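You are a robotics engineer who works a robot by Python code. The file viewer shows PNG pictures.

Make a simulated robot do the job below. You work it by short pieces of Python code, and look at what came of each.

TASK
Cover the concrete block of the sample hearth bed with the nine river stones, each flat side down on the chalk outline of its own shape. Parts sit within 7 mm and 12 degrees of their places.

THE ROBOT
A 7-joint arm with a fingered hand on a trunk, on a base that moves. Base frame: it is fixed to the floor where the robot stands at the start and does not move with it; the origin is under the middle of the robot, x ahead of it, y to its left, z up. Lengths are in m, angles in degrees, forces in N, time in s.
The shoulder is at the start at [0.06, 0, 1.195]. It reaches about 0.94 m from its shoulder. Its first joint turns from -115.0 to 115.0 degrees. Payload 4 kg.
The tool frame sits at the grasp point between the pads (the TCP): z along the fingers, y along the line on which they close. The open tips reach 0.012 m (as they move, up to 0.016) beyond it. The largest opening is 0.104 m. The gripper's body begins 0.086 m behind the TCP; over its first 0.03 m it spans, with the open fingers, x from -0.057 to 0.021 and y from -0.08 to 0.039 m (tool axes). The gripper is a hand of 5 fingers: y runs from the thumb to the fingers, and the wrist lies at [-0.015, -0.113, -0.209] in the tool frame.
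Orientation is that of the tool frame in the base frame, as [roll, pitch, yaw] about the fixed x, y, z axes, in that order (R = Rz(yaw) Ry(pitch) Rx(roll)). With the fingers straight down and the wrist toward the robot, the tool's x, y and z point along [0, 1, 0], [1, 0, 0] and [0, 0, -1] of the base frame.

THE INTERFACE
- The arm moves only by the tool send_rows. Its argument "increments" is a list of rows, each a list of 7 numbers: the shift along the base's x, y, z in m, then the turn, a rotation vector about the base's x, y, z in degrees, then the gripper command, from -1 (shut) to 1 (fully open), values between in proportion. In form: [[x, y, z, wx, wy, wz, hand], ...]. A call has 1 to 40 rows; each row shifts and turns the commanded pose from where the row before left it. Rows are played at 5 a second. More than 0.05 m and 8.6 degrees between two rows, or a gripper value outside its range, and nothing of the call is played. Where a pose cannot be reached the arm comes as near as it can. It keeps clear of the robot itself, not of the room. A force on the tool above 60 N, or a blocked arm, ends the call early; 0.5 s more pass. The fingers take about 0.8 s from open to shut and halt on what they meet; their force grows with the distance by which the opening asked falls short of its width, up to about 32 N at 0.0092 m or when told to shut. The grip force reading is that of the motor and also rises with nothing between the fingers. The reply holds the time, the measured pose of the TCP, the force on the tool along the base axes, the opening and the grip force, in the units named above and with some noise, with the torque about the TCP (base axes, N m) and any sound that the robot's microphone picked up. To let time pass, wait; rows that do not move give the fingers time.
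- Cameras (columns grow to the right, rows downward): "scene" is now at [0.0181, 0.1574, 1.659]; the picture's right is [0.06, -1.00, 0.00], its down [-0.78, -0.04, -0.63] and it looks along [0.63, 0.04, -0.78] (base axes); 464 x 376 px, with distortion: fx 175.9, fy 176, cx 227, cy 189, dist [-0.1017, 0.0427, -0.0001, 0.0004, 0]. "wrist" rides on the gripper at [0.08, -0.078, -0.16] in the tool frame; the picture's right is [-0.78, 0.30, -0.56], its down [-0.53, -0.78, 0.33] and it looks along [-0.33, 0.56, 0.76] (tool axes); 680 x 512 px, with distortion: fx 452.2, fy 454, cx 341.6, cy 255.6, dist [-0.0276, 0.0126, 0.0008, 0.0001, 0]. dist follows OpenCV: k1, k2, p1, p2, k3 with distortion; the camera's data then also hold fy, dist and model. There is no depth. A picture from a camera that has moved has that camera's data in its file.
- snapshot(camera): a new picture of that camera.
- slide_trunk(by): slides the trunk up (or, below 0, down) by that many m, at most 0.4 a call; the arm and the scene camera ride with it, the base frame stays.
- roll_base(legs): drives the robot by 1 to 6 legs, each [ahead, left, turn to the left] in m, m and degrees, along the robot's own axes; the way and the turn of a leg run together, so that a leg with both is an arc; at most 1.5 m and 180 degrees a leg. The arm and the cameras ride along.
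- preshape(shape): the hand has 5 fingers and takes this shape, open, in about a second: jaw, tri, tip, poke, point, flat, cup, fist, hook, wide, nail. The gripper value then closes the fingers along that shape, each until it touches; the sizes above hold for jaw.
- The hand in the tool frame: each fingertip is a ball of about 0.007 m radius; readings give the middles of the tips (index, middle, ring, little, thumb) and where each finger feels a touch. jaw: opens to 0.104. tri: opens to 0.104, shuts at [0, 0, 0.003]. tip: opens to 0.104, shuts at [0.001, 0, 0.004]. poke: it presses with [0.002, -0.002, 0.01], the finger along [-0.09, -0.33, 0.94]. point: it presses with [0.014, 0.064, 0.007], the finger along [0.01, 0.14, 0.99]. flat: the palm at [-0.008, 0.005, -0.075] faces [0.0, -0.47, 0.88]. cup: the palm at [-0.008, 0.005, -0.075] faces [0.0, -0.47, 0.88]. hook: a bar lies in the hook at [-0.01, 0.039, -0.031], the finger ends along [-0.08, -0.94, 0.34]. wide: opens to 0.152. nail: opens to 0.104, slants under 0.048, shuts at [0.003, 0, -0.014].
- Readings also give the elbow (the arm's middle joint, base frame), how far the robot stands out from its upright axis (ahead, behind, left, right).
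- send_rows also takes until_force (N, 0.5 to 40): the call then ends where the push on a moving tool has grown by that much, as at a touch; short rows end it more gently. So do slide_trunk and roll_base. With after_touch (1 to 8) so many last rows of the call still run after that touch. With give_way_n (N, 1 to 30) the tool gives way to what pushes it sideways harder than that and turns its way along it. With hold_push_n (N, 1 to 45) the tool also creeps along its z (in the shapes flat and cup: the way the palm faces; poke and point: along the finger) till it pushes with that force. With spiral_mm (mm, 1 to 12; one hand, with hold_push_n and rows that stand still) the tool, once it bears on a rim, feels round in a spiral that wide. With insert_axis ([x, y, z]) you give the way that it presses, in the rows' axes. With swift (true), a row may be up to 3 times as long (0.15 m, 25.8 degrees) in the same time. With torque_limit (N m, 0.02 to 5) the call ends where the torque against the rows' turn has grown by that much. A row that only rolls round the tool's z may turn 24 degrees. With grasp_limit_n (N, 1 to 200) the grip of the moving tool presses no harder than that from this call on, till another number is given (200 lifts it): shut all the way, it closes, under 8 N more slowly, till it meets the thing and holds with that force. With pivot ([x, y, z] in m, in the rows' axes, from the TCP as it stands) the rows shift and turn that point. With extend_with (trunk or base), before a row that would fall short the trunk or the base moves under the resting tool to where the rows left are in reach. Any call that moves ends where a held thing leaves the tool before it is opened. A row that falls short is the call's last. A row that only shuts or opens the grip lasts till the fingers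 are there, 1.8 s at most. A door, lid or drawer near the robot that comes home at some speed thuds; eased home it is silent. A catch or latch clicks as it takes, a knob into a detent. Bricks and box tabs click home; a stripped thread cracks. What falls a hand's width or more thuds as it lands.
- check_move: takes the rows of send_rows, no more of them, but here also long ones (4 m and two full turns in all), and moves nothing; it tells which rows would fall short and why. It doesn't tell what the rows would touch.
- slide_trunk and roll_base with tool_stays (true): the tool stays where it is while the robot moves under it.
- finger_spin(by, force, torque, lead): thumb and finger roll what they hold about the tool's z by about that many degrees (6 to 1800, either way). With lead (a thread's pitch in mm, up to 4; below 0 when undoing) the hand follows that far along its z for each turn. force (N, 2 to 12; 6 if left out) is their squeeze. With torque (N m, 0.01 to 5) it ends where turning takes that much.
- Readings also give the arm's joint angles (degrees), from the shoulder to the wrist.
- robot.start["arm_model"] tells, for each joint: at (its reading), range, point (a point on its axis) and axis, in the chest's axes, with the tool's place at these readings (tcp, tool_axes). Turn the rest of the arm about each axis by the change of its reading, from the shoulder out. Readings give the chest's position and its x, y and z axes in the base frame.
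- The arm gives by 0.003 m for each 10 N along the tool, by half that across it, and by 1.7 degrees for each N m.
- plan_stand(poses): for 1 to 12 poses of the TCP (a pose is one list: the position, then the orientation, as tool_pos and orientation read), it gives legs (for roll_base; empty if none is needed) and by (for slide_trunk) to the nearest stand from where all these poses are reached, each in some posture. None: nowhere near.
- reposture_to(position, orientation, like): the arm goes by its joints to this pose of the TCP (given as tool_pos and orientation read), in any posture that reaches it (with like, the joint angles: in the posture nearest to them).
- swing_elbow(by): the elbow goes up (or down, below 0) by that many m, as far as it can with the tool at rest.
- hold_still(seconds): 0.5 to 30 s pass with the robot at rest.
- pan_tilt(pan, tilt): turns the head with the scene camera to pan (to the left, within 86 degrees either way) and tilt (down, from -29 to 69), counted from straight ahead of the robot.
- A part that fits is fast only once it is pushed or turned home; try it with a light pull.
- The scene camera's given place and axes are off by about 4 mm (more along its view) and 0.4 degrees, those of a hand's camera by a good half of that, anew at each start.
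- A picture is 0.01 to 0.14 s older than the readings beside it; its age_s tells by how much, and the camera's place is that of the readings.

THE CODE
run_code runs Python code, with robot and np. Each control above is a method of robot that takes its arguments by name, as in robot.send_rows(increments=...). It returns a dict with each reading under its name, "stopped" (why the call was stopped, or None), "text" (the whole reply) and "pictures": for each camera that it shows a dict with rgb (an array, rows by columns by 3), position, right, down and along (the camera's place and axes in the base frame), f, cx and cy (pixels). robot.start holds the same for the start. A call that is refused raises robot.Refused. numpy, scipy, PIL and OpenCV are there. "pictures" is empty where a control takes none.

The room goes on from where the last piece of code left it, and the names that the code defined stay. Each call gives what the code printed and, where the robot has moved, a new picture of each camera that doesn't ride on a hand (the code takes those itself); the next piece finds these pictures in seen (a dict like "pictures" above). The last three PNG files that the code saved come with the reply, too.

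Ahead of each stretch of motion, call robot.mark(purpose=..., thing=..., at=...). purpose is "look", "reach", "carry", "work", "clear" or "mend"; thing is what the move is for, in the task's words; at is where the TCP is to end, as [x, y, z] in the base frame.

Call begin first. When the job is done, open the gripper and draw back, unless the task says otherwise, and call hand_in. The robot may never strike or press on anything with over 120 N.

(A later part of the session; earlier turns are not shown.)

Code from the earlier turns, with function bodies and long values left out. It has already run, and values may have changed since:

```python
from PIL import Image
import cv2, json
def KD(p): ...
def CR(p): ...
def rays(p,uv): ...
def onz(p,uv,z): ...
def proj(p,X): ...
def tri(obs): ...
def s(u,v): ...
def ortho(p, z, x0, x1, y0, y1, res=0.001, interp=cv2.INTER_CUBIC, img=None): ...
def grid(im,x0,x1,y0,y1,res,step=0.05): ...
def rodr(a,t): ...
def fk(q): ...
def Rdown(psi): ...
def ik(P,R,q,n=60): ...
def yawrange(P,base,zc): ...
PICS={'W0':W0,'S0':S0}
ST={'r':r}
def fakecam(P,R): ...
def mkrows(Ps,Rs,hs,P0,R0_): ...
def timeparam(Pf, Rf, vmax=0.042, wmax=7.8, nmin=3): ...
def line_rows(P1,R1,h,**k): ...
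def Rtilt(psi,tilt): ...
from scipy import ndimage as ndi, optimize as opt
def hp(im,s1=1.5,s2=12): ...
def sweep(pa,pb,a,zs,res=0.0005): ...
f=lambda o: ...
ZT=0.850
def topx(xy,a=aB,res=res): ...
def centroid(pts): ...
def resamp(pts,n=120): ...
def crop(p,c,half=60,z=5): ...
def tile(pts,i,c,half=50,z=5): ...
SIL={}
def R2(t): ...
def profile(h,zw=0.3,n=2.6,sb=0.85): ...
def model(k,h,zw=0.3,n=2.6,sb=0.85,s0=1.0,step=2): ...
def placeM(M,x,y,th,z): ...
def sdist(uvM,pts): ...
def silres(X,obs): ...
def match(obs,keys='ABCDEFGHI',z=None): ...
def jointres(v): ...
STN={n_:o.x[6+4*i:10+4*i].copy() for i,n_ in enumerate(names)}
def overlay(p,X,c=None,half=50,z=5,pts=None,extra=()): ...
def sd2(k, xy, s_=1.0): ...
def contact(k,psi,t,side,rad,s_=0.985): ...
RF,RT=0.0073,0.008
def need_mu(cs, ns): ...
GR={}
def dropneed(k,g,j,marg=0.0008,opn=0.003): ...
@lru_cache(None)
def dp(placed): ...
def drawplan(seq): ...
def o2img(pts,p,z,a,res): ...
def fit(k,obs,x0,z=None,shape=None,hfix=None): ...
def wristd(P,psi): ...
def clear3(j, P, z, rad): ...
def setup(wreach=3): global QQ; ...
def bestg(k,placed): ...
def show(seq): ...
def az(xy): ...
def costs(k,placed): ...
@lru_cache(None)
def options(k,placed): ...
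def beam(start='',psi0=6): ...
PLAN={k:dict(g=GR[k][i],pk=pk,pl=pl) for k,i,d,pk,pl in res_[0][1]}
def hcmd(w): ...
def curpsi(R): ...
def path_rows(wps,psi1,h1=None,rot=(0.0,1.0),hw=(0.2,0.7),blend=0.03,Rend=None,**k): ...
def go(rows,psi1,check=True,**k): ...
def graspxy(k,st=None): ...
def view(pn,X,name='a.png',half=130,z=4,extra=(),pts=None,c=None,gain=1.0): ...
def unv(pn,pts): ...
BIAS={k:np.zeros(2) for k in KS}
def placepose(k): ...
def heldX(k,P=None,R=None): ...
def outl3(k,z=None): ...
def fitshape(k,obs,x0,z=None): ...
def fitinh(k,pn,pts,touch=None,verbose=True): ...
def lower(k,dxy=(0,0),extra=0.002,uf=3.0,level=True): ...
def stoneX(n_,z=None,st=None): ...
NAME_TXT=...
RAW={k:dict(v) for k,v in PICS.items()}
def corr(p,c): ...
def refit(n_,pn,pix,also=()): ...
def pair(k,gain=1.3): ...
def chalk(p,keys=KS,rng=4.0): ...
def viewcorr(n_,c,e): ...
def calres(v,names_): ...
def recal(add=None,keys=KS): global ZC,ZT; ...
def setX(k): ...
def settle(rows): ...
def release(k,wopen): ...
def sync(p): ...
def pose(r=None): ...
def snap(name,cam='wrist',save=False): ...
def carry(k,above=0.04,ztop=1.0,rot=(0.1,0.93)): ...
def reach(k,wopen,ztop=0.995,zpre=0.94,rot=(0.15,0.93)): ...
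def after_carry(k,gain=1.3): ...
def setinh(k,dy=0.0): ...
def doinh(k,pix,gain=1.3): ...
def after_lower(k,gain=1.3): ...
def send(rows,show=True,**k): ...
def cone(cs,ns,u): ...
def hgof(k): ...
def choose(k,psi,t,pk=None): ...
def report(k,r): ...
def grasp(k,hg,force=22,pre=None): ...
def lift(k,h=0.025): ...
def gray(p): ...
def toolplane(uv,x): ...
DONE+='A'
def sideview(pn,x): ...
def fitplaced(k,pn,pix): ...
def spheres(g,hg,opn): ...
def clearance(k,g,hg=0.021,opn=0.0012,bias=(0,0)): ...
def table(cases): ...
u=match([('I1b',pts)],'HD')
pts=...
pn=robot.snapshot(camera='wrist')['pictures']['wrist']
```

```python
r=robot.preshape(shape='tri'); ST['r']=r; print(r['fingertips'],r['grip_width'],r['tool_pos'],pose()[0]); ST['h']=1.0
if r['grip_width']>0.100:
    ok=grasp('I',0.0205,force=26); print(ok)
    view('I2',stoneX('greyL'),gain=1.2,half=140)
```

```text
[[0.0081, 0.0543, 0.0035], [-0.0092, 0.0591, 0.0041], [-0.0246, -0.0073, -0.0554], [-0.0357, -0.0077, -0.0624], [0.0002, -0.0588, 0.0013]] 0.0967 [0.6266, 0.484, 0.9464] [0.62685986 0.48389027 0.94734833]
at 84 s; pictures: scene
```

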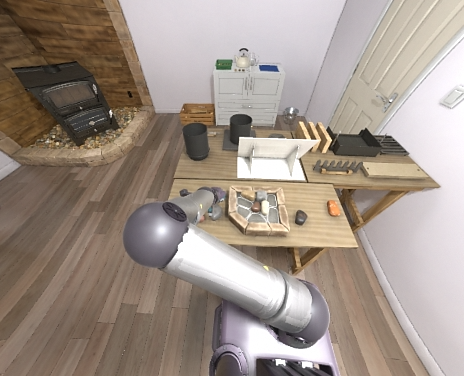

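```python
for g in GR['I']:
    if 80<=g['psi']<=104 and g['mu']<14 and 0.001<g['t']<0.011:
        l0,l1,l2=g['l']; print(g['psi'],round(g['t']*1000),'mu',g['mu'],g['dev'].round(),'w index',round((l0+l1-RT-RF)*1000,1),'w middle',round((l0+l2-RT-RF)*1000,1))
```

```text
84 6 mu 12.1 [10.  0. 21.] w index 89.4 w middle 84.6
88 4 mu 12.8 [ 4.  0. 25.] w index 90.3 w middle 84.7
88 6 mu 9.1 [ 3.  6. 24.] w index 90.2 w middle 85.7
88 8 mu 8.9 [ 8. 11. 23.] w index 89.7 w middle 86.4
92 4 mu 11.5 [11.  6. 27.] w index 90.2 w middle 85.2
92 6 mu 6.3 [ 5. 11. 26.] w index 90.2 w middle 86.5
92 8 mu 2.5 [ 0. 17. 25.] w index 89.8 w middle 87.5
92 10 mu 7.5 [ 7. 23. 23.] w index 88.9 w middle 88.3
96 6 mu 12.9 [12. 18. 28.] w index 89.4 w middle 87.0
96 8 mu 7.6 [ 7. 24. 25.] w index 89.0 w middle 88.3
96 10 mu 3.4 [ 0. 32. 21.] w index 88.0 w middle 89.3
100 10 mu 10.3 [ 7. 38. 16.] w index 86.0 w middle 89.6
at 84 s; pictures: none, as the robot has not moved
```

```python
def grasp(k,hg,force=22,centre=True):
    xy,psi,loc=graspxy(k); g=PLAN[k]['g']; u=np.array([np.cos(np.radians(psi)),np.sin(np.radians(psi))])
    if centre:
        f=ST['r']['fingertips']; l0,l1,l2=g['l']; m=((l1+l2)/2-l0)/2
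        gf=min(f[0][1]-(l1-m),f[1][1]-(l2-m)); gt=-f[4][1]-(l0+m); sh=(gt-gf)/2 if min(gf,gt)<0.006 else 0.
        print('gaps',round(gf*1000,1),round(gt*1000,1),'shift',round(sh*1000,1)); xy=xy+u*sh
    Pg=np.array([*xy,ZT+hg+0.0033]); P0,_=pose()
    robot.mark(purpose="reach",thing=NAME_TXT[k],at=Pg.tolist())
    rows,_=path_rows([[xy[0],xy[1],P0[2]-0.015],Pg],psi,None,rot=(0,0.4),blend=0.01,vmax=0.017)
    rows.append([0,0,0,0,0,0,-1.0])
    r=go(rows,psi,grasp_limit_n=force)
    PLAN[k]['Pg']=pose(); PLAN[k]['hg']=hg; snap(k+'2')
    ok=report(k,r) and r['stopped'] is None
    if ok:
        t=r['touch']; wd=(t[0][1]+t[1][1])/2-t[4][1]; dy=((t[0][1]+t[1][1])/2+t[4][1])/2
        print('width',round(wd,4),'planned',round(PLAN[k]['g']['w'],4),'dy',round(dy,4),'grip height',round(pose()[0][2]-ZT-0.0033,4)); ok=abs(wd-PLAN[k]['g']['w'])<0.004
        setinh(k,dy)
    return ok
choose('I',92,0.008,pk=3)
ok=grasp('I',0.0205,force=26); print(ok)
view('I2',stoneX('greyL'),gain=1.2,half=140)
```

```text
I 92 0.008 2.5 [ 0. 17. 25.] 0.0887 0.0023 pick 3
gaps 1.2 6.8 shift 2.8
{'clock': 86.9, 'stopped': None, 'tool_pos': [0.6316, 0.4844, 0.8754], 'orientation': [-180.0, 0.1, 93.3], 'ft_force': [0.3, 0.4, -0.8], 'grip_width': 0.088, 'grasp_force': 13.0, 'joint angles': [-63.4, 58.3, -32.4, 106.0, 27.2, -4.2, 26.0]} meas-pred [ 0.7 -0.2 -0.4]
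tips [[0.0093, 0.0558, 0.0037], [-0.0093, 0.0479, 0.0042], [0.0001, -0.0544, 0.0018]] touch [None, [-0.0057, 0.0426, 0.0044], [0.0009, -0.0473, 0.0032]]  - (h 34, v 1) (h 6, v 11)
False
at 87 s; pictures: scene, a.png
```

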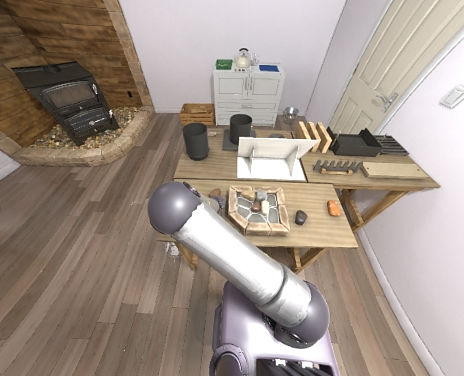

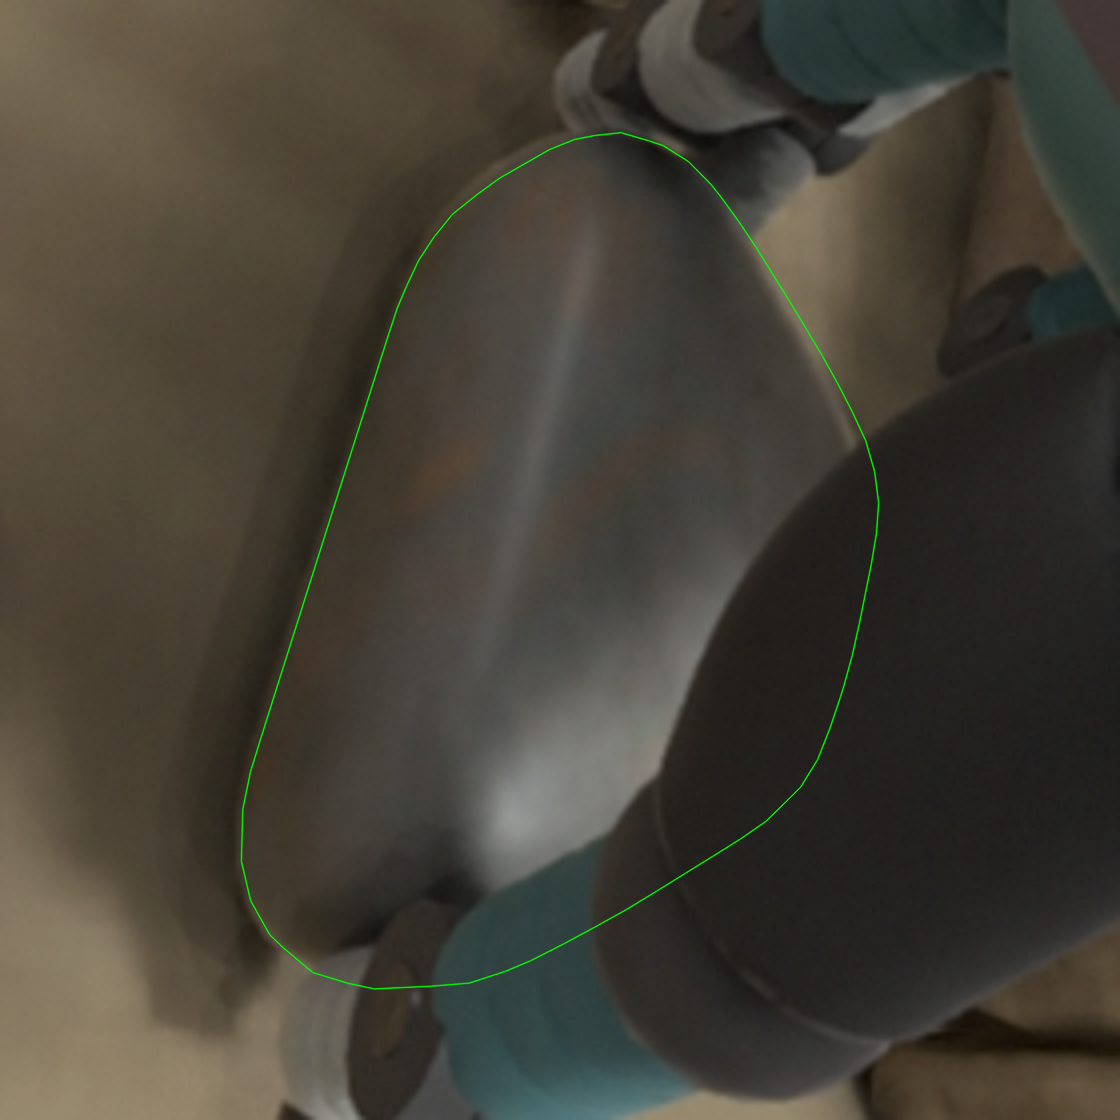

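```python
r=go([[0,0,0,0,0,0,-1.0]]*2,ST['psi'],check=False); print(r['text']); report('I',r)
snap('I2'); view('I2',stoneX('greyL'),gain=1.4,half=150,c=(330,320))
```

```text
{'clock': 87.9, 'stopped': None, 'tool_pos': [0.6307, 0.4832, 0.8764], 'orientation': [179.9, 0.1, 93.3], 'ft_force': [-0.8, -0.6, 2.0], 'grip_width': 0.0873, 'grasp_force': 26.0, 'joint angles': [-63.3, 58.2, -32.4, 106.0, 27.2, -4.2, 26.0]} meas-pred [-0.2 -1.4 -0. ]
clock: 87.9
tool_pos: [0.6307, 0.4832, 0.8764]
orientation: [179.9, 0.1, 93.3]
ft_force: [-0.8, -0.6, 2.0]
mean force: [-1.12, -0.69, 1.39]
wrist_torque: [0.01, 0.0, 0.02]
grip_width: 0.0873
grasp_force: 26.0
shape: tri
fingertips: [[0.0085, 0.051, 0.0047], [-0.0089, 0.0483, 0.0039], [-0.0244, -0.0053, -0.0628], [-0.0359, -0.0074, -0.0684], [-0.0009, -0.0499, 0.0036]]
touch: [[0.008, 0.0453, 0.001], [-0.0081, 0.0426, 0.0044], -, -, [0.0015, -0.0452, 0.0042]]
joint angles: [-63.3, 58.2, -32.4, 106.0, 27.2, -4.2, 26.0]
elbow: [0.3261, 0.4608, 1.3759]
joints allow a turn about the tool's z of: [170.0, -240.0]
trunk travel left (down, up): [-0.774, 0.216]
robot x, y, heading: [0.162, 0.1802, 6.1]
stands out: [0.573, 0.276, 0.341, 0.276]
chest position: [0.1619, 0.1778, 1.1937]
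chest axes: [[0.9944, 0.1058, -0.0009], [-0.1058, 0.9944, -0.0018], [0.0007, 0.0019, 1.0]]
head pan, tilt: [3.3, 51.1]
tips [[0.0085, 0.051, 0.0047], [-0.0089, 0.0483, 0.0039], [-0.0009, -0.0499, 0.0036]] touch [[0.008, 0.0453, 0.001], [-0.0081, 0.0426, 0.0044], [0.0015, -0.0452, 0.0042]]  (h -5, v -32) (h 7, v 4) (h 27, v 6)
at 88 s; pictures: scene, a.png
```

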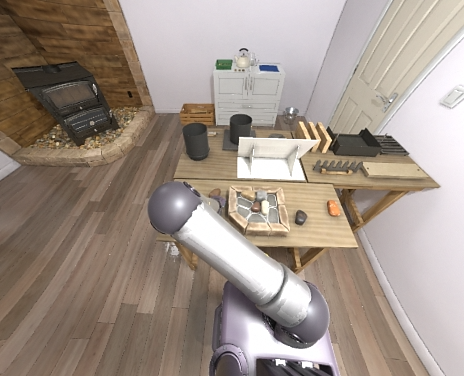

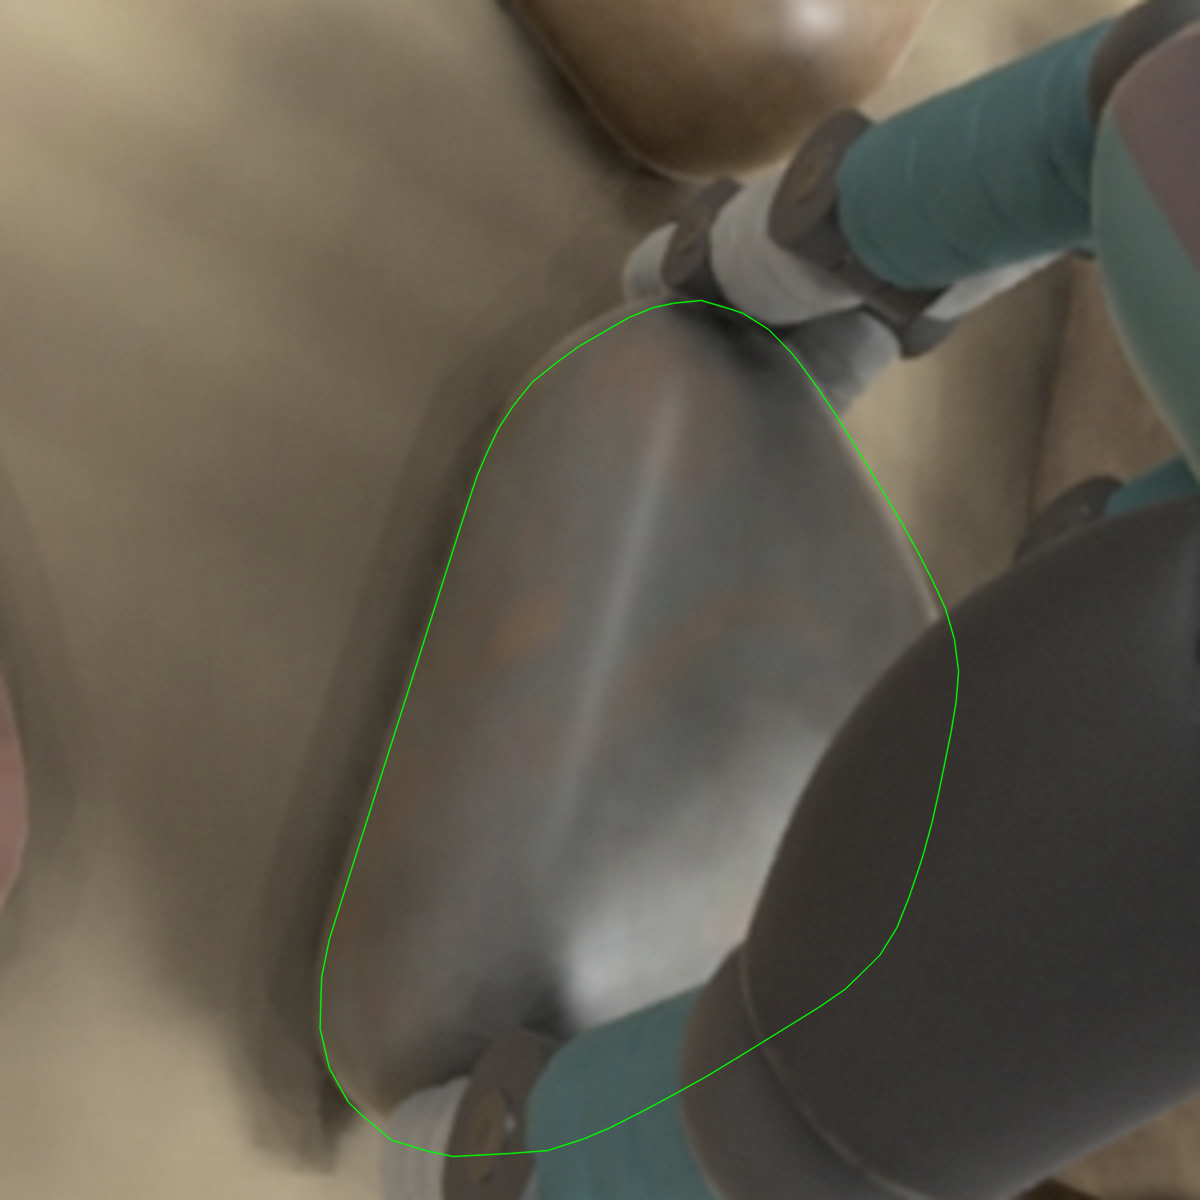

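```python
t=ST['r']['touch']; PLAN['I']['Pg']=pose(); setinh('I',((t[0][1]+t[1][1])/2+t[4][1])/2)
def shiftLK(pa,pb,box):
    y0,y1,x0,x1=box
    def f(p):
        g=gray(p); return ((ndi.gaussian_filter(g,1.2)-ndi.gaussian_filter(g,8))/(ndi.gaussian_filter(g,8)+5))[y0:y1,x0:x1].copy()
    A_,B_=f(pa),f(pb); m=14; c=cv2.matchTemplate(B_,A_[m:-m,m:-m],cv2.TM_CCOEFF_NORMED); i=np.unravel_index(c.argmax(),c.shape); return round(float(c.max()),2),i[1]-m,i[0]-m
def lift(k,h=0.022):
    P,R,psi=placepose(k); robot.mark(purpose="carry",thing=NAME_TXT[k],at=P.tolist())
    r0=ST['r']; f0=np.array(r0['fingertips'])
    r=go([[0,0,d*h,0,0,0,-1.0] for d in (0.2,0.35,0.45)],ST['psi'],check=False); ok=report(k,r) and r['stopped'] is None
    f=np.array(r['fingertips']); sp=lambda f:(f[0,1]+f[1,1])/2-f[4,1]
    print('span change',round((sp(f)-sp(f0))*1000,1)); snap(k+'L'); return ok and sp(f0)-sp(f)<0.0025
if lift('I'):
    r=carry('I',above=0.04,ztop=0.998,rot=(0.12,0.93))
    if r and r['stopped'] is None: report('I',r); after_carry('I')
else: view('IL',heldX('I'),half=150,c=(330,320),gain=1.4)
```

```text
{'clock': 89.1, 'stopped': None, 'tool_pos': [0.6305, 0.4851, 0.8957], 'orientation': [-180.0, 0.1, 93.3], 'ft_force': [0.3, 0.2, -4.7], 'grip_width': 0.0871, 'grasp_force': 25.7, 'joint angles': [-64.8, 55.4, -34.3, 107.0, 26.9, -2.0, 25.5]} meas-pred [-0.7  1.7 -0.8]
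tips [[0.0085, 0.051, 0.0047], [-0.0102, 0.0467, 0.0036], [0.0007, -0.0486, 0.003]] touch [[0.0082, 0.0471, 0.0034], [-0.0081, 0.0437, 0.004], [0.0013, -0.0451, 0.0042]]  (h -4, v -18) (h 34, v 6) (h 9, v 18)
span change -2.1
15
{'clock': 93.3, 'stopped': None, 'tool_pos': [0.6004, 0.2696, 0.9664], 'orientation': [-179.9, -0.3, -178.0], 'ft_force': [0.2, 0.1, -2.8], 'grip_width': 0.0849, 'grasp_force': 25.9, 'joint angles': [61.3, 70.1, 72.0, 110.7, -40.5, 44.1, -63.6]} meas-pred [ 1.1 -0.6 -0.5]
tips [[0.0076, 0.0506, 0.0053], [-0.0092, 0.0472, 0.0036], [0.0007, -0.0486, 0.003]] touch [[0.0064, 0.047, 0.0062], [-0.0065, 0.0435, 0.003], [0.0012, -0.0439, 0.0037]]  (h -18, v 13) (h 36, v -7) (h 6, v 8)
[[0.0064, 0.047, 0.0062], [-0.0065, 0.0435, 0.003], None, None, [0.0012, -0.0439, 0.0037]]
cal I3 44 0.13 [-0.72  0.69  0.73] [-0.23  0.02 -0.01] 0.9035 view err [-0.01  0.77 -0.22] [0.02 0.   0.01] map shift [ 0.06 -0.11]
at 93 s; pictures: scene, a.png, b.png
```

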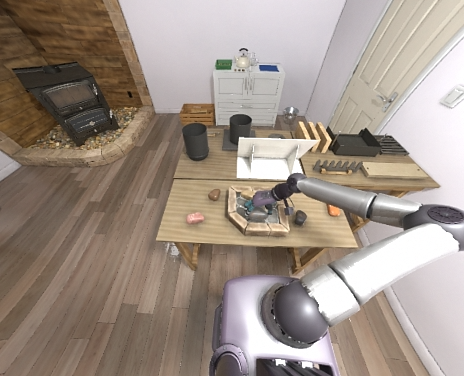

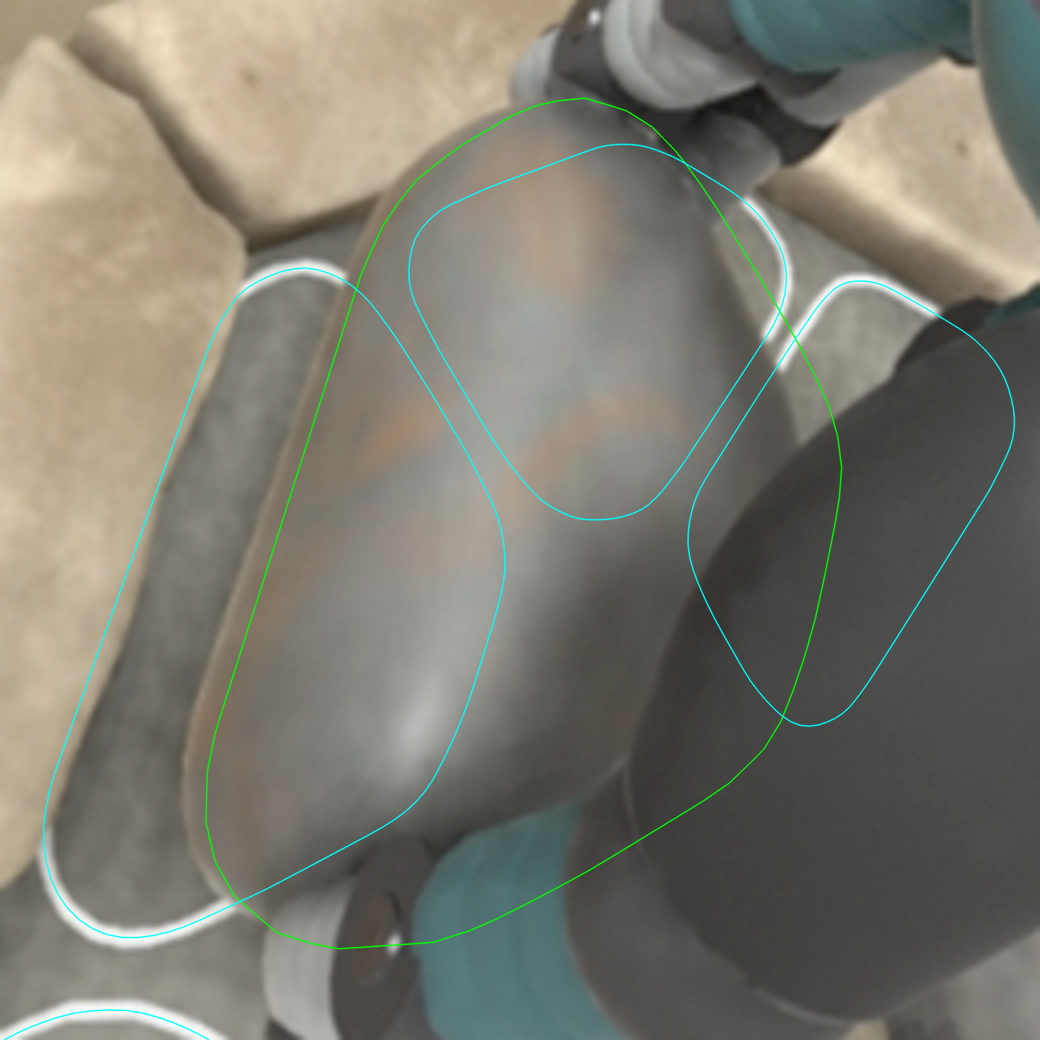

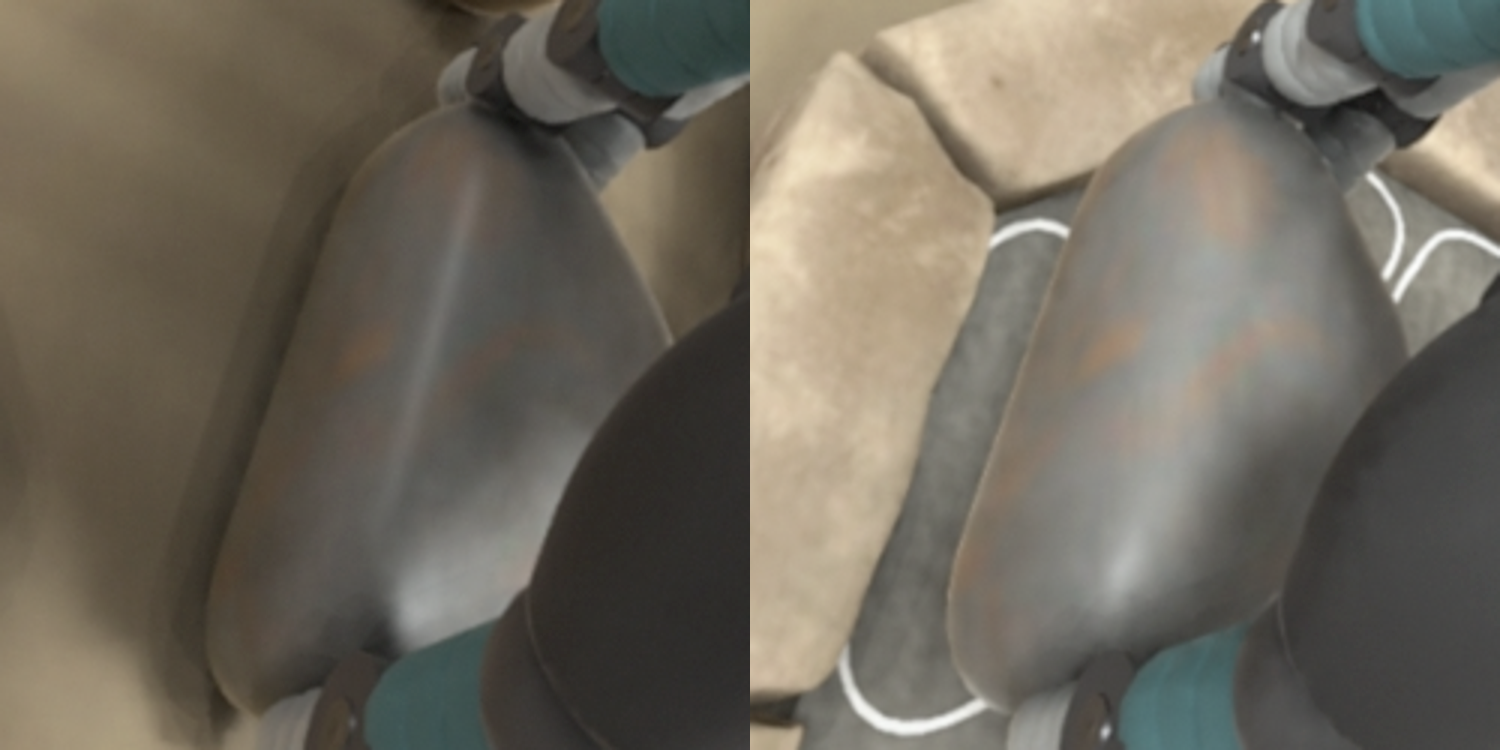

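```python
doinh('I',[(520,105),(470,122),(420,155),(385,195),(355,255),(320,345),(285,450),(245,570),(205,685),(185,760),(184,820),(200,870),(235,908),(262,925),(625,118),(665,152),(705,215),(745,300),(780,385),(797,440)])
```

```text
in hand change mm [ 1.4  0.1 -0.2] deg [-0.6  3.1  0.7] h 0.036 rms 0.92 touch [-0.6  0.  -1.7]
[0.6002825  0.27006727 0.92694723] [-179.6    3.2 -177.5] 92.5 now [0.59931222 0.26994605 0.96672223]
at 93 s; pictures: a.png
```

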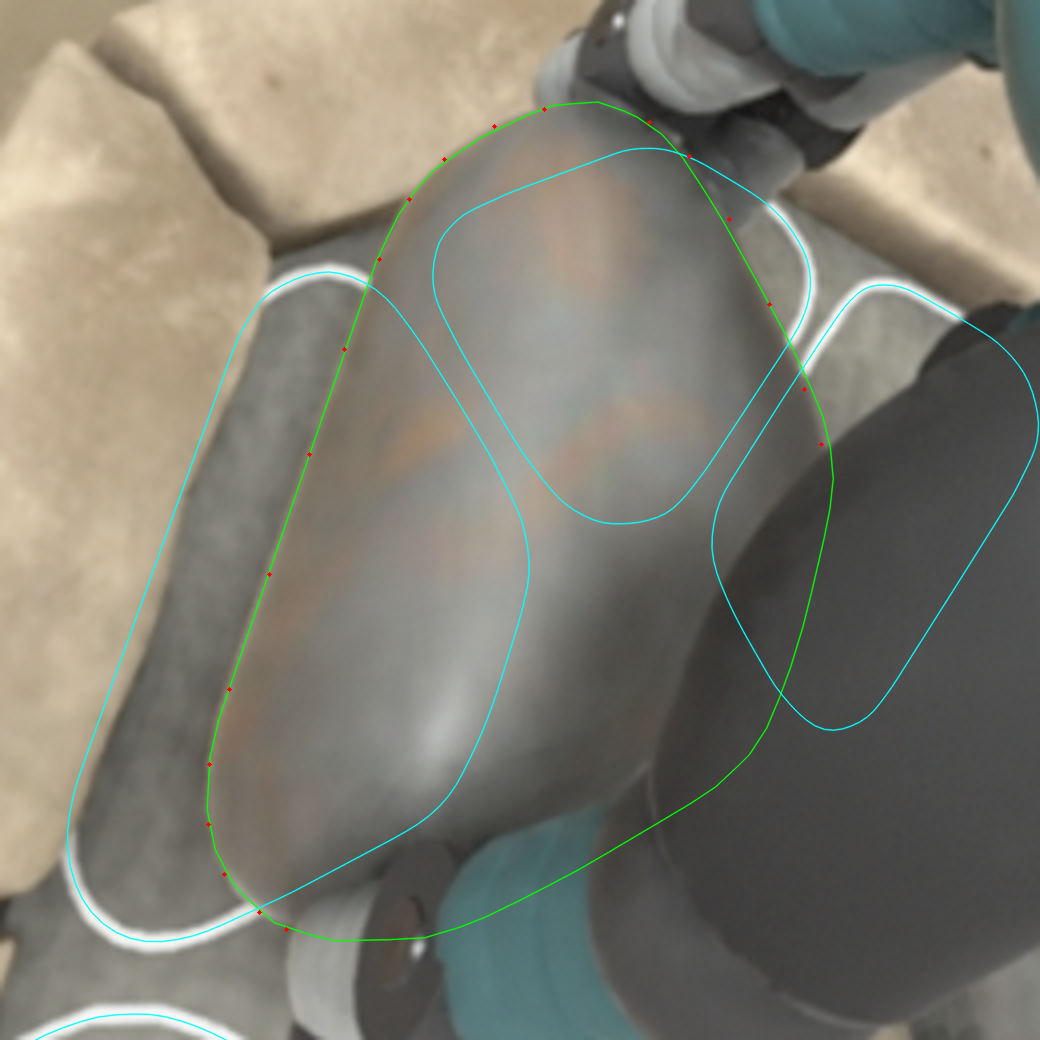

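```python
BIAS['I']=np.array([0.0003,0.0])
r=lower('I',level=True,extra=0.002,uf=4.0); report('I',r); after_lower('I')
```

```text
target [0.6006 0.2701 0.9269] 92.5 10
{'clock': 96.2, 'stopped': "stopped in row 10: the force on the tool changed by as much as was asked; the commanded pose now lies on the row's line, as far along as the tool got", 'tool_pos': [0.601, 0.2696, 0.9279], 'orientation': [-179.7, 3.2, -177.5], 'ft_force': [0.8, 0.0, -2.6], 'grip_width': 0.0854, 'grasp_force': 26.1, 'joint angles': [60.2, 72.6, 67.0, 112.1, -45.4, 37.0, -65.5]} meas-pred [ 0.2 -0.2  3.4]
tips [[0.0076, 0.0506, 0.0053], [-0.0092, 0.0472, 0.0036], [0.0007, -0.0486, 0.003]] touch [[0.0065, 0.0479, 0.0057], [-0.0073, 0.0443, 0.0055], [0.0004, -0.0445, 0.0042]]  (h -22, v 7) (h 33, v 28) (h -4, v 16)
[[0.0065, 0.0479, 0.0057], [-0.0073, 0.0443, 0.0055], None, None, [0.0004, -0.0445, 0.0042]]
cal I4 41 0.13 [-0.66  0.76  0.81] [-0.24  0.02  0.01] 0.9034 view err [0.2  0.88 0.16] [ 0.04 -0.02 -0.05] map shift [ 0.02 -0.11]
at 96 s; pictures: scene, a.png
```

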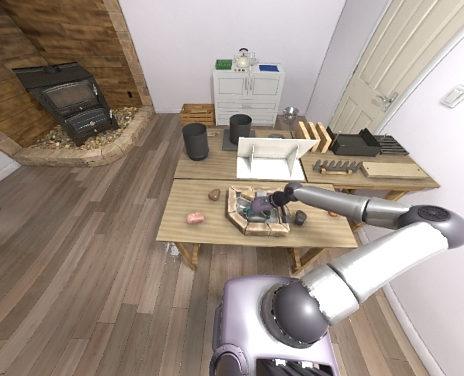

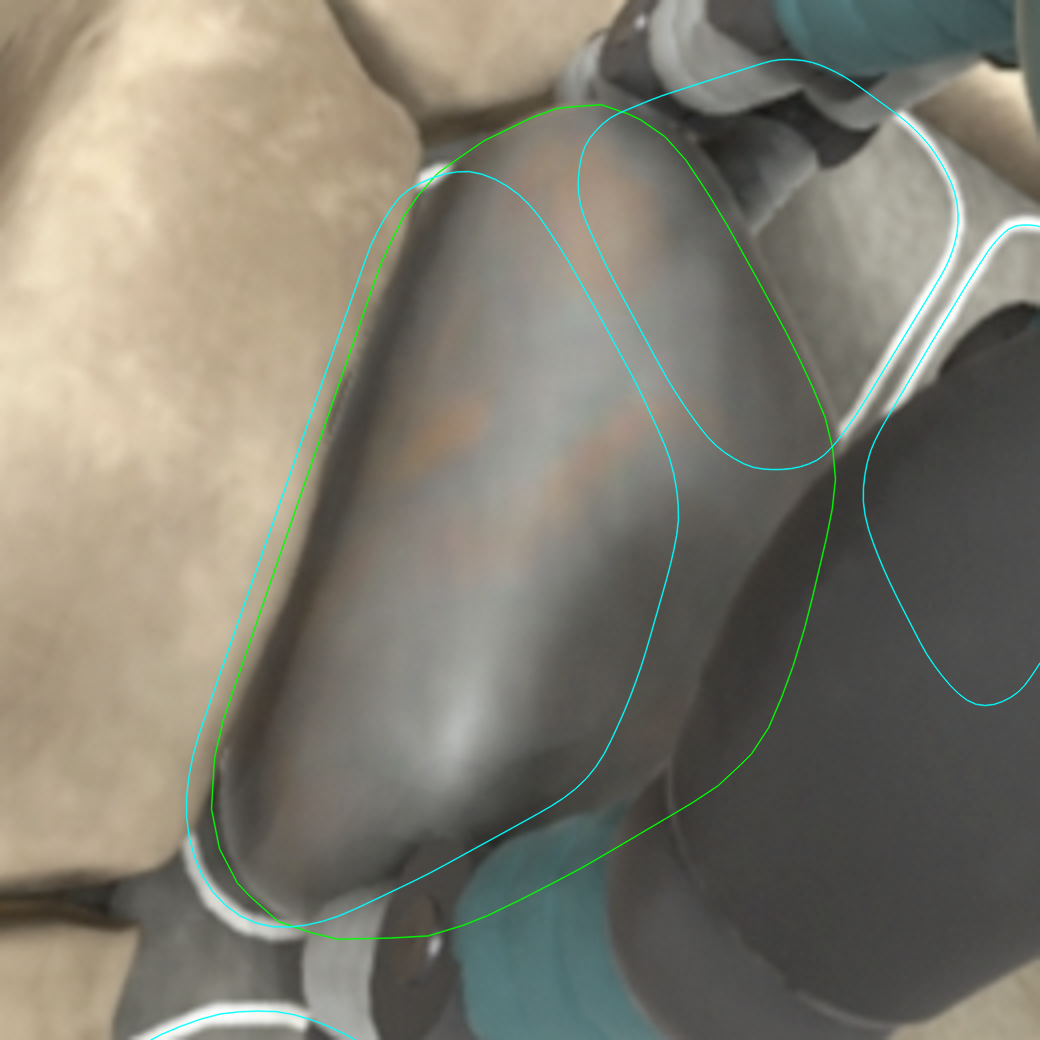

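```python
r=release('I',0.102); DONE+='I'
recal('I5','GHD'); view('I5',setX('I'),'b.png',extra=[outl3(k) for k in 'GHD'],half=130,z=4,gain=1.2)
choose('H',152,0.0)
if not r.get('touch'):
    r=reach('H',0.072,ztop=1.0,zpre=0.945)
    if r: print(r['fingertips']); p=snap('H1'); view('H1',stoneX('brown'),gain=1.2)
```

```text
{'clock': 101.4, 'stopped': None, 'tool_pos': [0.6008, 0.2697, 0.9277], 'orientation': [-179.5, 3.2, -177.5], 'ft_force': [0.5, 0.6, -0.4], 'grip_width': 0.0941, 'grasp_force': 0.0, 'joint angles': [60.1, 72.5, 66.9, 112.2, -45.5, 36.8, -65.4]} meas-pred [-0.2  0.1 -0.2]
[[0.0094, 0.0585, 0.0034], [-0.0086, 0.0593, 0.0039], [0.0006, -0.0594, 0.0005]] None
cal I5 34 0.13 [-0.6   0.8   0.87] [-0.25  0.02  0.03] 0.9035 view err [ 0.12  0.8  -0.17] [ 0.03 -0.01 -0.05] map shift [ 0.02 -0.09]
H 152 0.0 10.4 [10.  6. 11.] 0.0513 0.0027 pick 71
11 [0.74246397 0.50608921] 70.94866499789681
{'clock': 105.5, 'stopped': None, 'tool_pos': [0.7419, 0.505, 0.9456], 'orientation': [-179.5, -0.3, 160.9], 'ft_force': [-0.4, -0.6, -0.7], 'grip_width': 0.0736, 'grasp_force': 0.0, 'joint angles': [14.4, 69.4, 54.9, 78.6, -40.2, 28.4, -29.1]} meas-pred [-0.6 -0.6  0.8]
[[0.008, 0.0438, 0.0039], [-0.0089, 0.0447, 0.0036], [-0.0253, -0.0067, -0.0552], [-0.0359, -0.0079, -0.0621], [0.0003, -0.044, 0.0032]]
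at 105 s; pictures: scene, b.png, a.png
```

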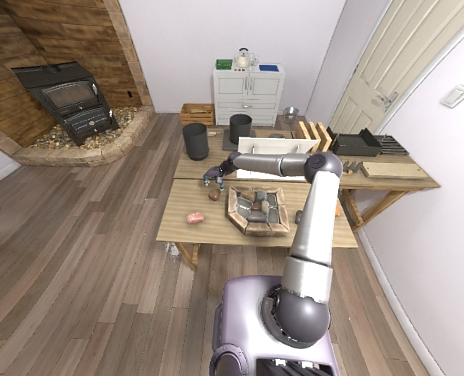

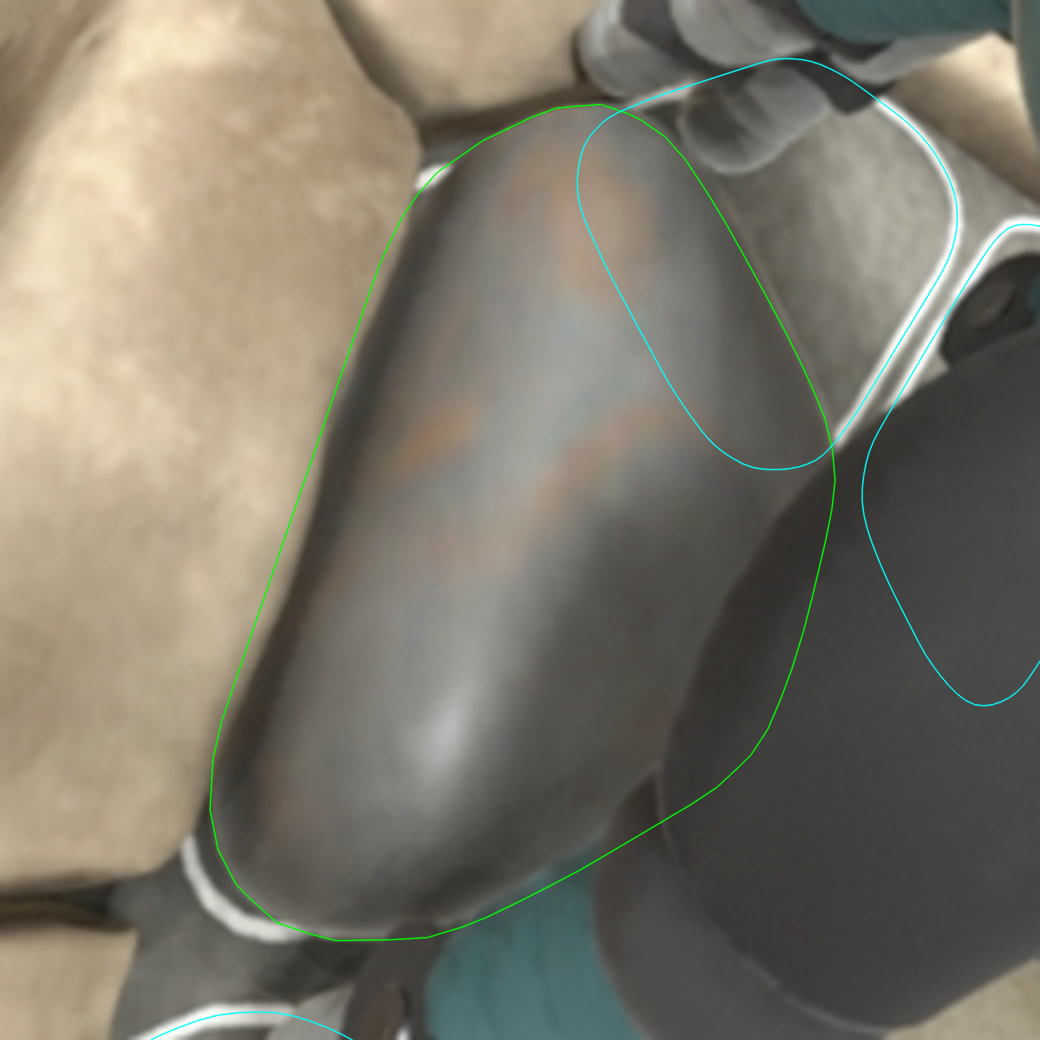

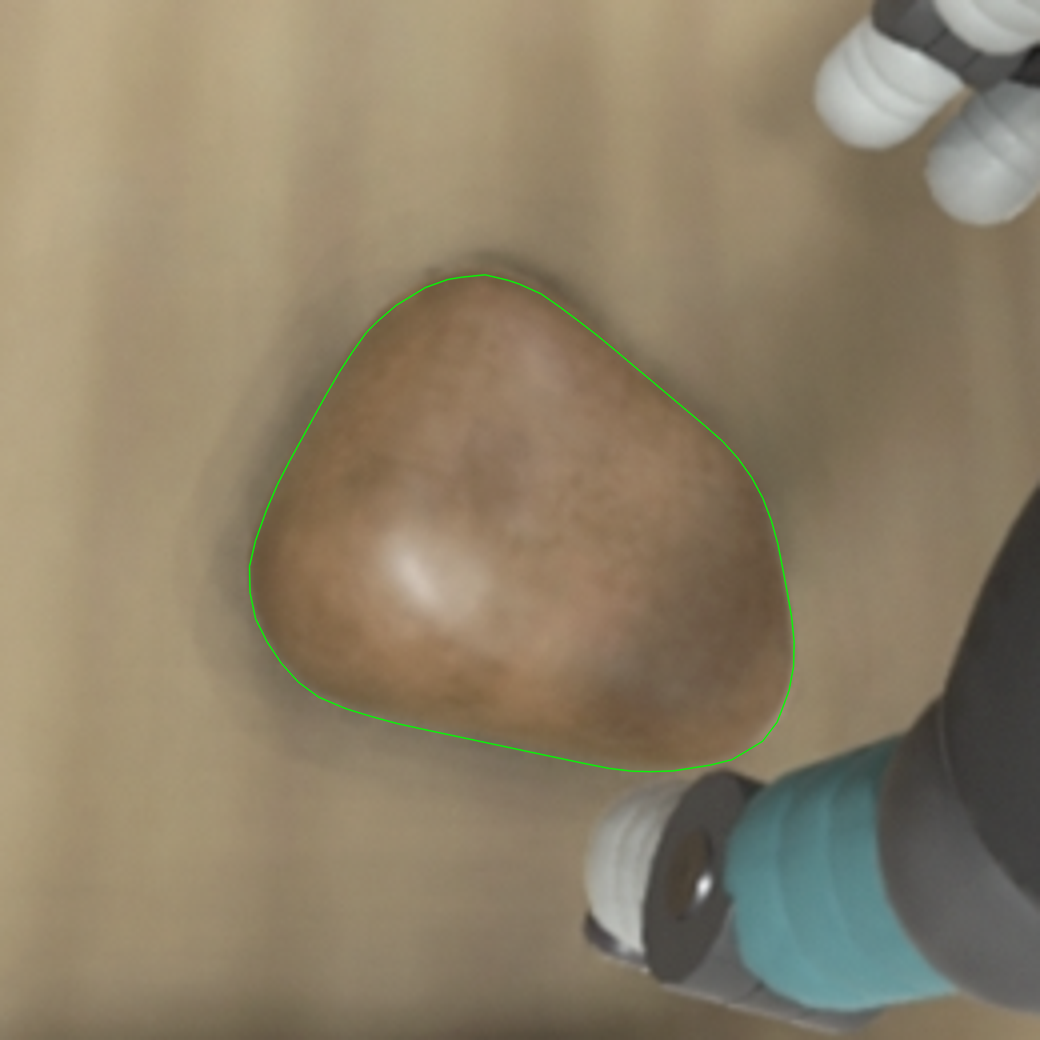

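```python
pts=refit('brown','H1',[(480,275),(530,287),(600,338),(670,396),(730,450),(765,505),(783,580),(793,650),(785,708),(760,745),(710,764),(650,768),(580,756),(480,737),(380,715),(315,692),(272,650),(250,590),(258,530),(295,455),(335,385),(378,322),(430,286)],also=[SIL['brown'][0]])
def grasp(k,hg,force=22,centre=True):
    xy,psi,loc=graspxy(k); g=PLAN[k]['g']; u=np.array([np.cos(np.radians(psi)),np.sin(np.radians(psi))])
    if centre:
        f=ST['r']['fingertips']; l0,l1,l2=g['l']; m=((l1+l2)/2-l0)/2
        gf=min(f[0][1]-(l1-m),f[1][1]-(l2-m)); gt=-f[4][1]-(l0+m); sh=(gt-gf)/2 if min(gf,gt)<0.004 else 0.
        print('gaps',round(gf*1000,1),round(gt*1000,1),'shift',round(sh*1000,1)); xy=xy+u*sh
    Pg=np.array([*xy,ZT+hg+0.0033]); P0,_=pose()
    robot.mark(purpose="reach",thing=NAME_TXT[k],at=Pg.tolist())
    rows,_=path_rows([[xy[0],xy[1],P0[2]-0.015],Pg],psi,None,rot=(0,0.4),blend=0.01,vmax=0.019)
    rows.append([0,0,0,0,0,0,-1.0])
    r=go(rows,psi,grasp_limit_n=force)
    if r['stopped'] is None and (r['grasp_force']<0.8*force or not r.get('touch') or any(r['touch'][i] is None for i in(0,1,4))):
        r=go([[0,0,0,0,0,0,-1.0]],psi,check=False)
    PLAN[k]['Pg']=pose(); PLAN[k]['hg']=hg; snap(k+'2')
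    ok=report(k,r) and r['stopped'] is None
    if ok:
        t=r['touch']; wd=(t[0][1]+t[1][1])/2-t[4][1]; dy=((t[0][1]+t[1][1])/2+t[4][1])/2
        print('width',round(wd,4),'planned',round(PLAN[k]['g']['w'],4),'dy',round(dy,4),'grip height',round(pose()[0][2]-ZT-0.0033,4)); ok=abs(wd-PLAN[k]['g']['w'])<0.003
        setinh(k,dy)
    return ok
if grasp('H',0.020,force=24):
    r=carry('H',above=0.04,ztop=0.998,rot=(0.15,0.93))
    if r and r['stopped'] is None: report('H',r); after_carry('H')
else: view('H2',stoneX('brown'),gain=1.2)
```

```text
brown [0.7425, 0.5065, -81.0189, 0.0389, 0.4268, 3.9874, 1.0184] 0.53 moved [-0.1 -0. ] 0.0
gaps 9.1 10.7 shift 0.0
{'clock': 109.2, 'stopped': None, 'tool_pos': [0.7433, 0.5045, 0.8748], 'orientation': [179.8, -0.2, 161.0], 'ft_force': [0.3, -0.4, -1.0], 'grip_width': 0.0429, 'grasp_force': 23.6, 'joint angles': [12.7, 76.8, 51.1, 76.3, -42.0, 22.5, -31.6]} meas-pred [ 0.9 -1.   0.2]
tips [[0.0086, 0.0316, 0.0036], [-0.0093, 0.0293, 0.0042], [0.0002, -0.0291, 0.0028]] touch [[0.01, 0.0282, 0.0046], [-0.008, 0.025, 0.0034], [0.0006, -0.0247, 0.0036]]  (h 22, v 15) (h 16, v -10) (h 5, v 10)
width 0.0513 planned 0.0513 dy 0.0009 grip height 0.0201
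14
{'clock': 112.6, 'stopped': None, 'tool_pos': [0.6373, 0.3388, 0.967], 'orientation': [-179.7, 0.1, -118.1], 'ft_force': [0.7, 0.3, -3.3], 'grip_width': 0.042, 'grasp_force': 24.0, 'joint angles': [32.4, 79.9, 75.4, 80.8, -41.3, 85.8, -105.7]} meas-pred [-0.1  0.4  0.7]
tips [[0.0086, 0.0316, 0.0036], [-0.0093, 0.0293, 0.0042], [0.0002, -0.0291, 0.0028]] touch [[0.0089, 0.0285, 0.0042], [-0.0078, 0.0237, 0.0043], [0.0011, -0.0245, 0.0029]]  (h 5, v 10) (h 14, v 0) (h 11, v 1)
[[0.0089, 0.0285, 0.0042], [-0.0078, 0.0237, 0.0043], None, None, [0.0011, -0.0245, 0.0029]]
cal H3 39 0.13 [-0.55  0.77  0.93] [-0.25  0.02  0.03] 0.9035 view err [-0.17  0.22  0.11] [0.01 0.   0.02] map shift [ 0.03 -0.03]
at 113 s; pictures: scene, a.png, b.png
```

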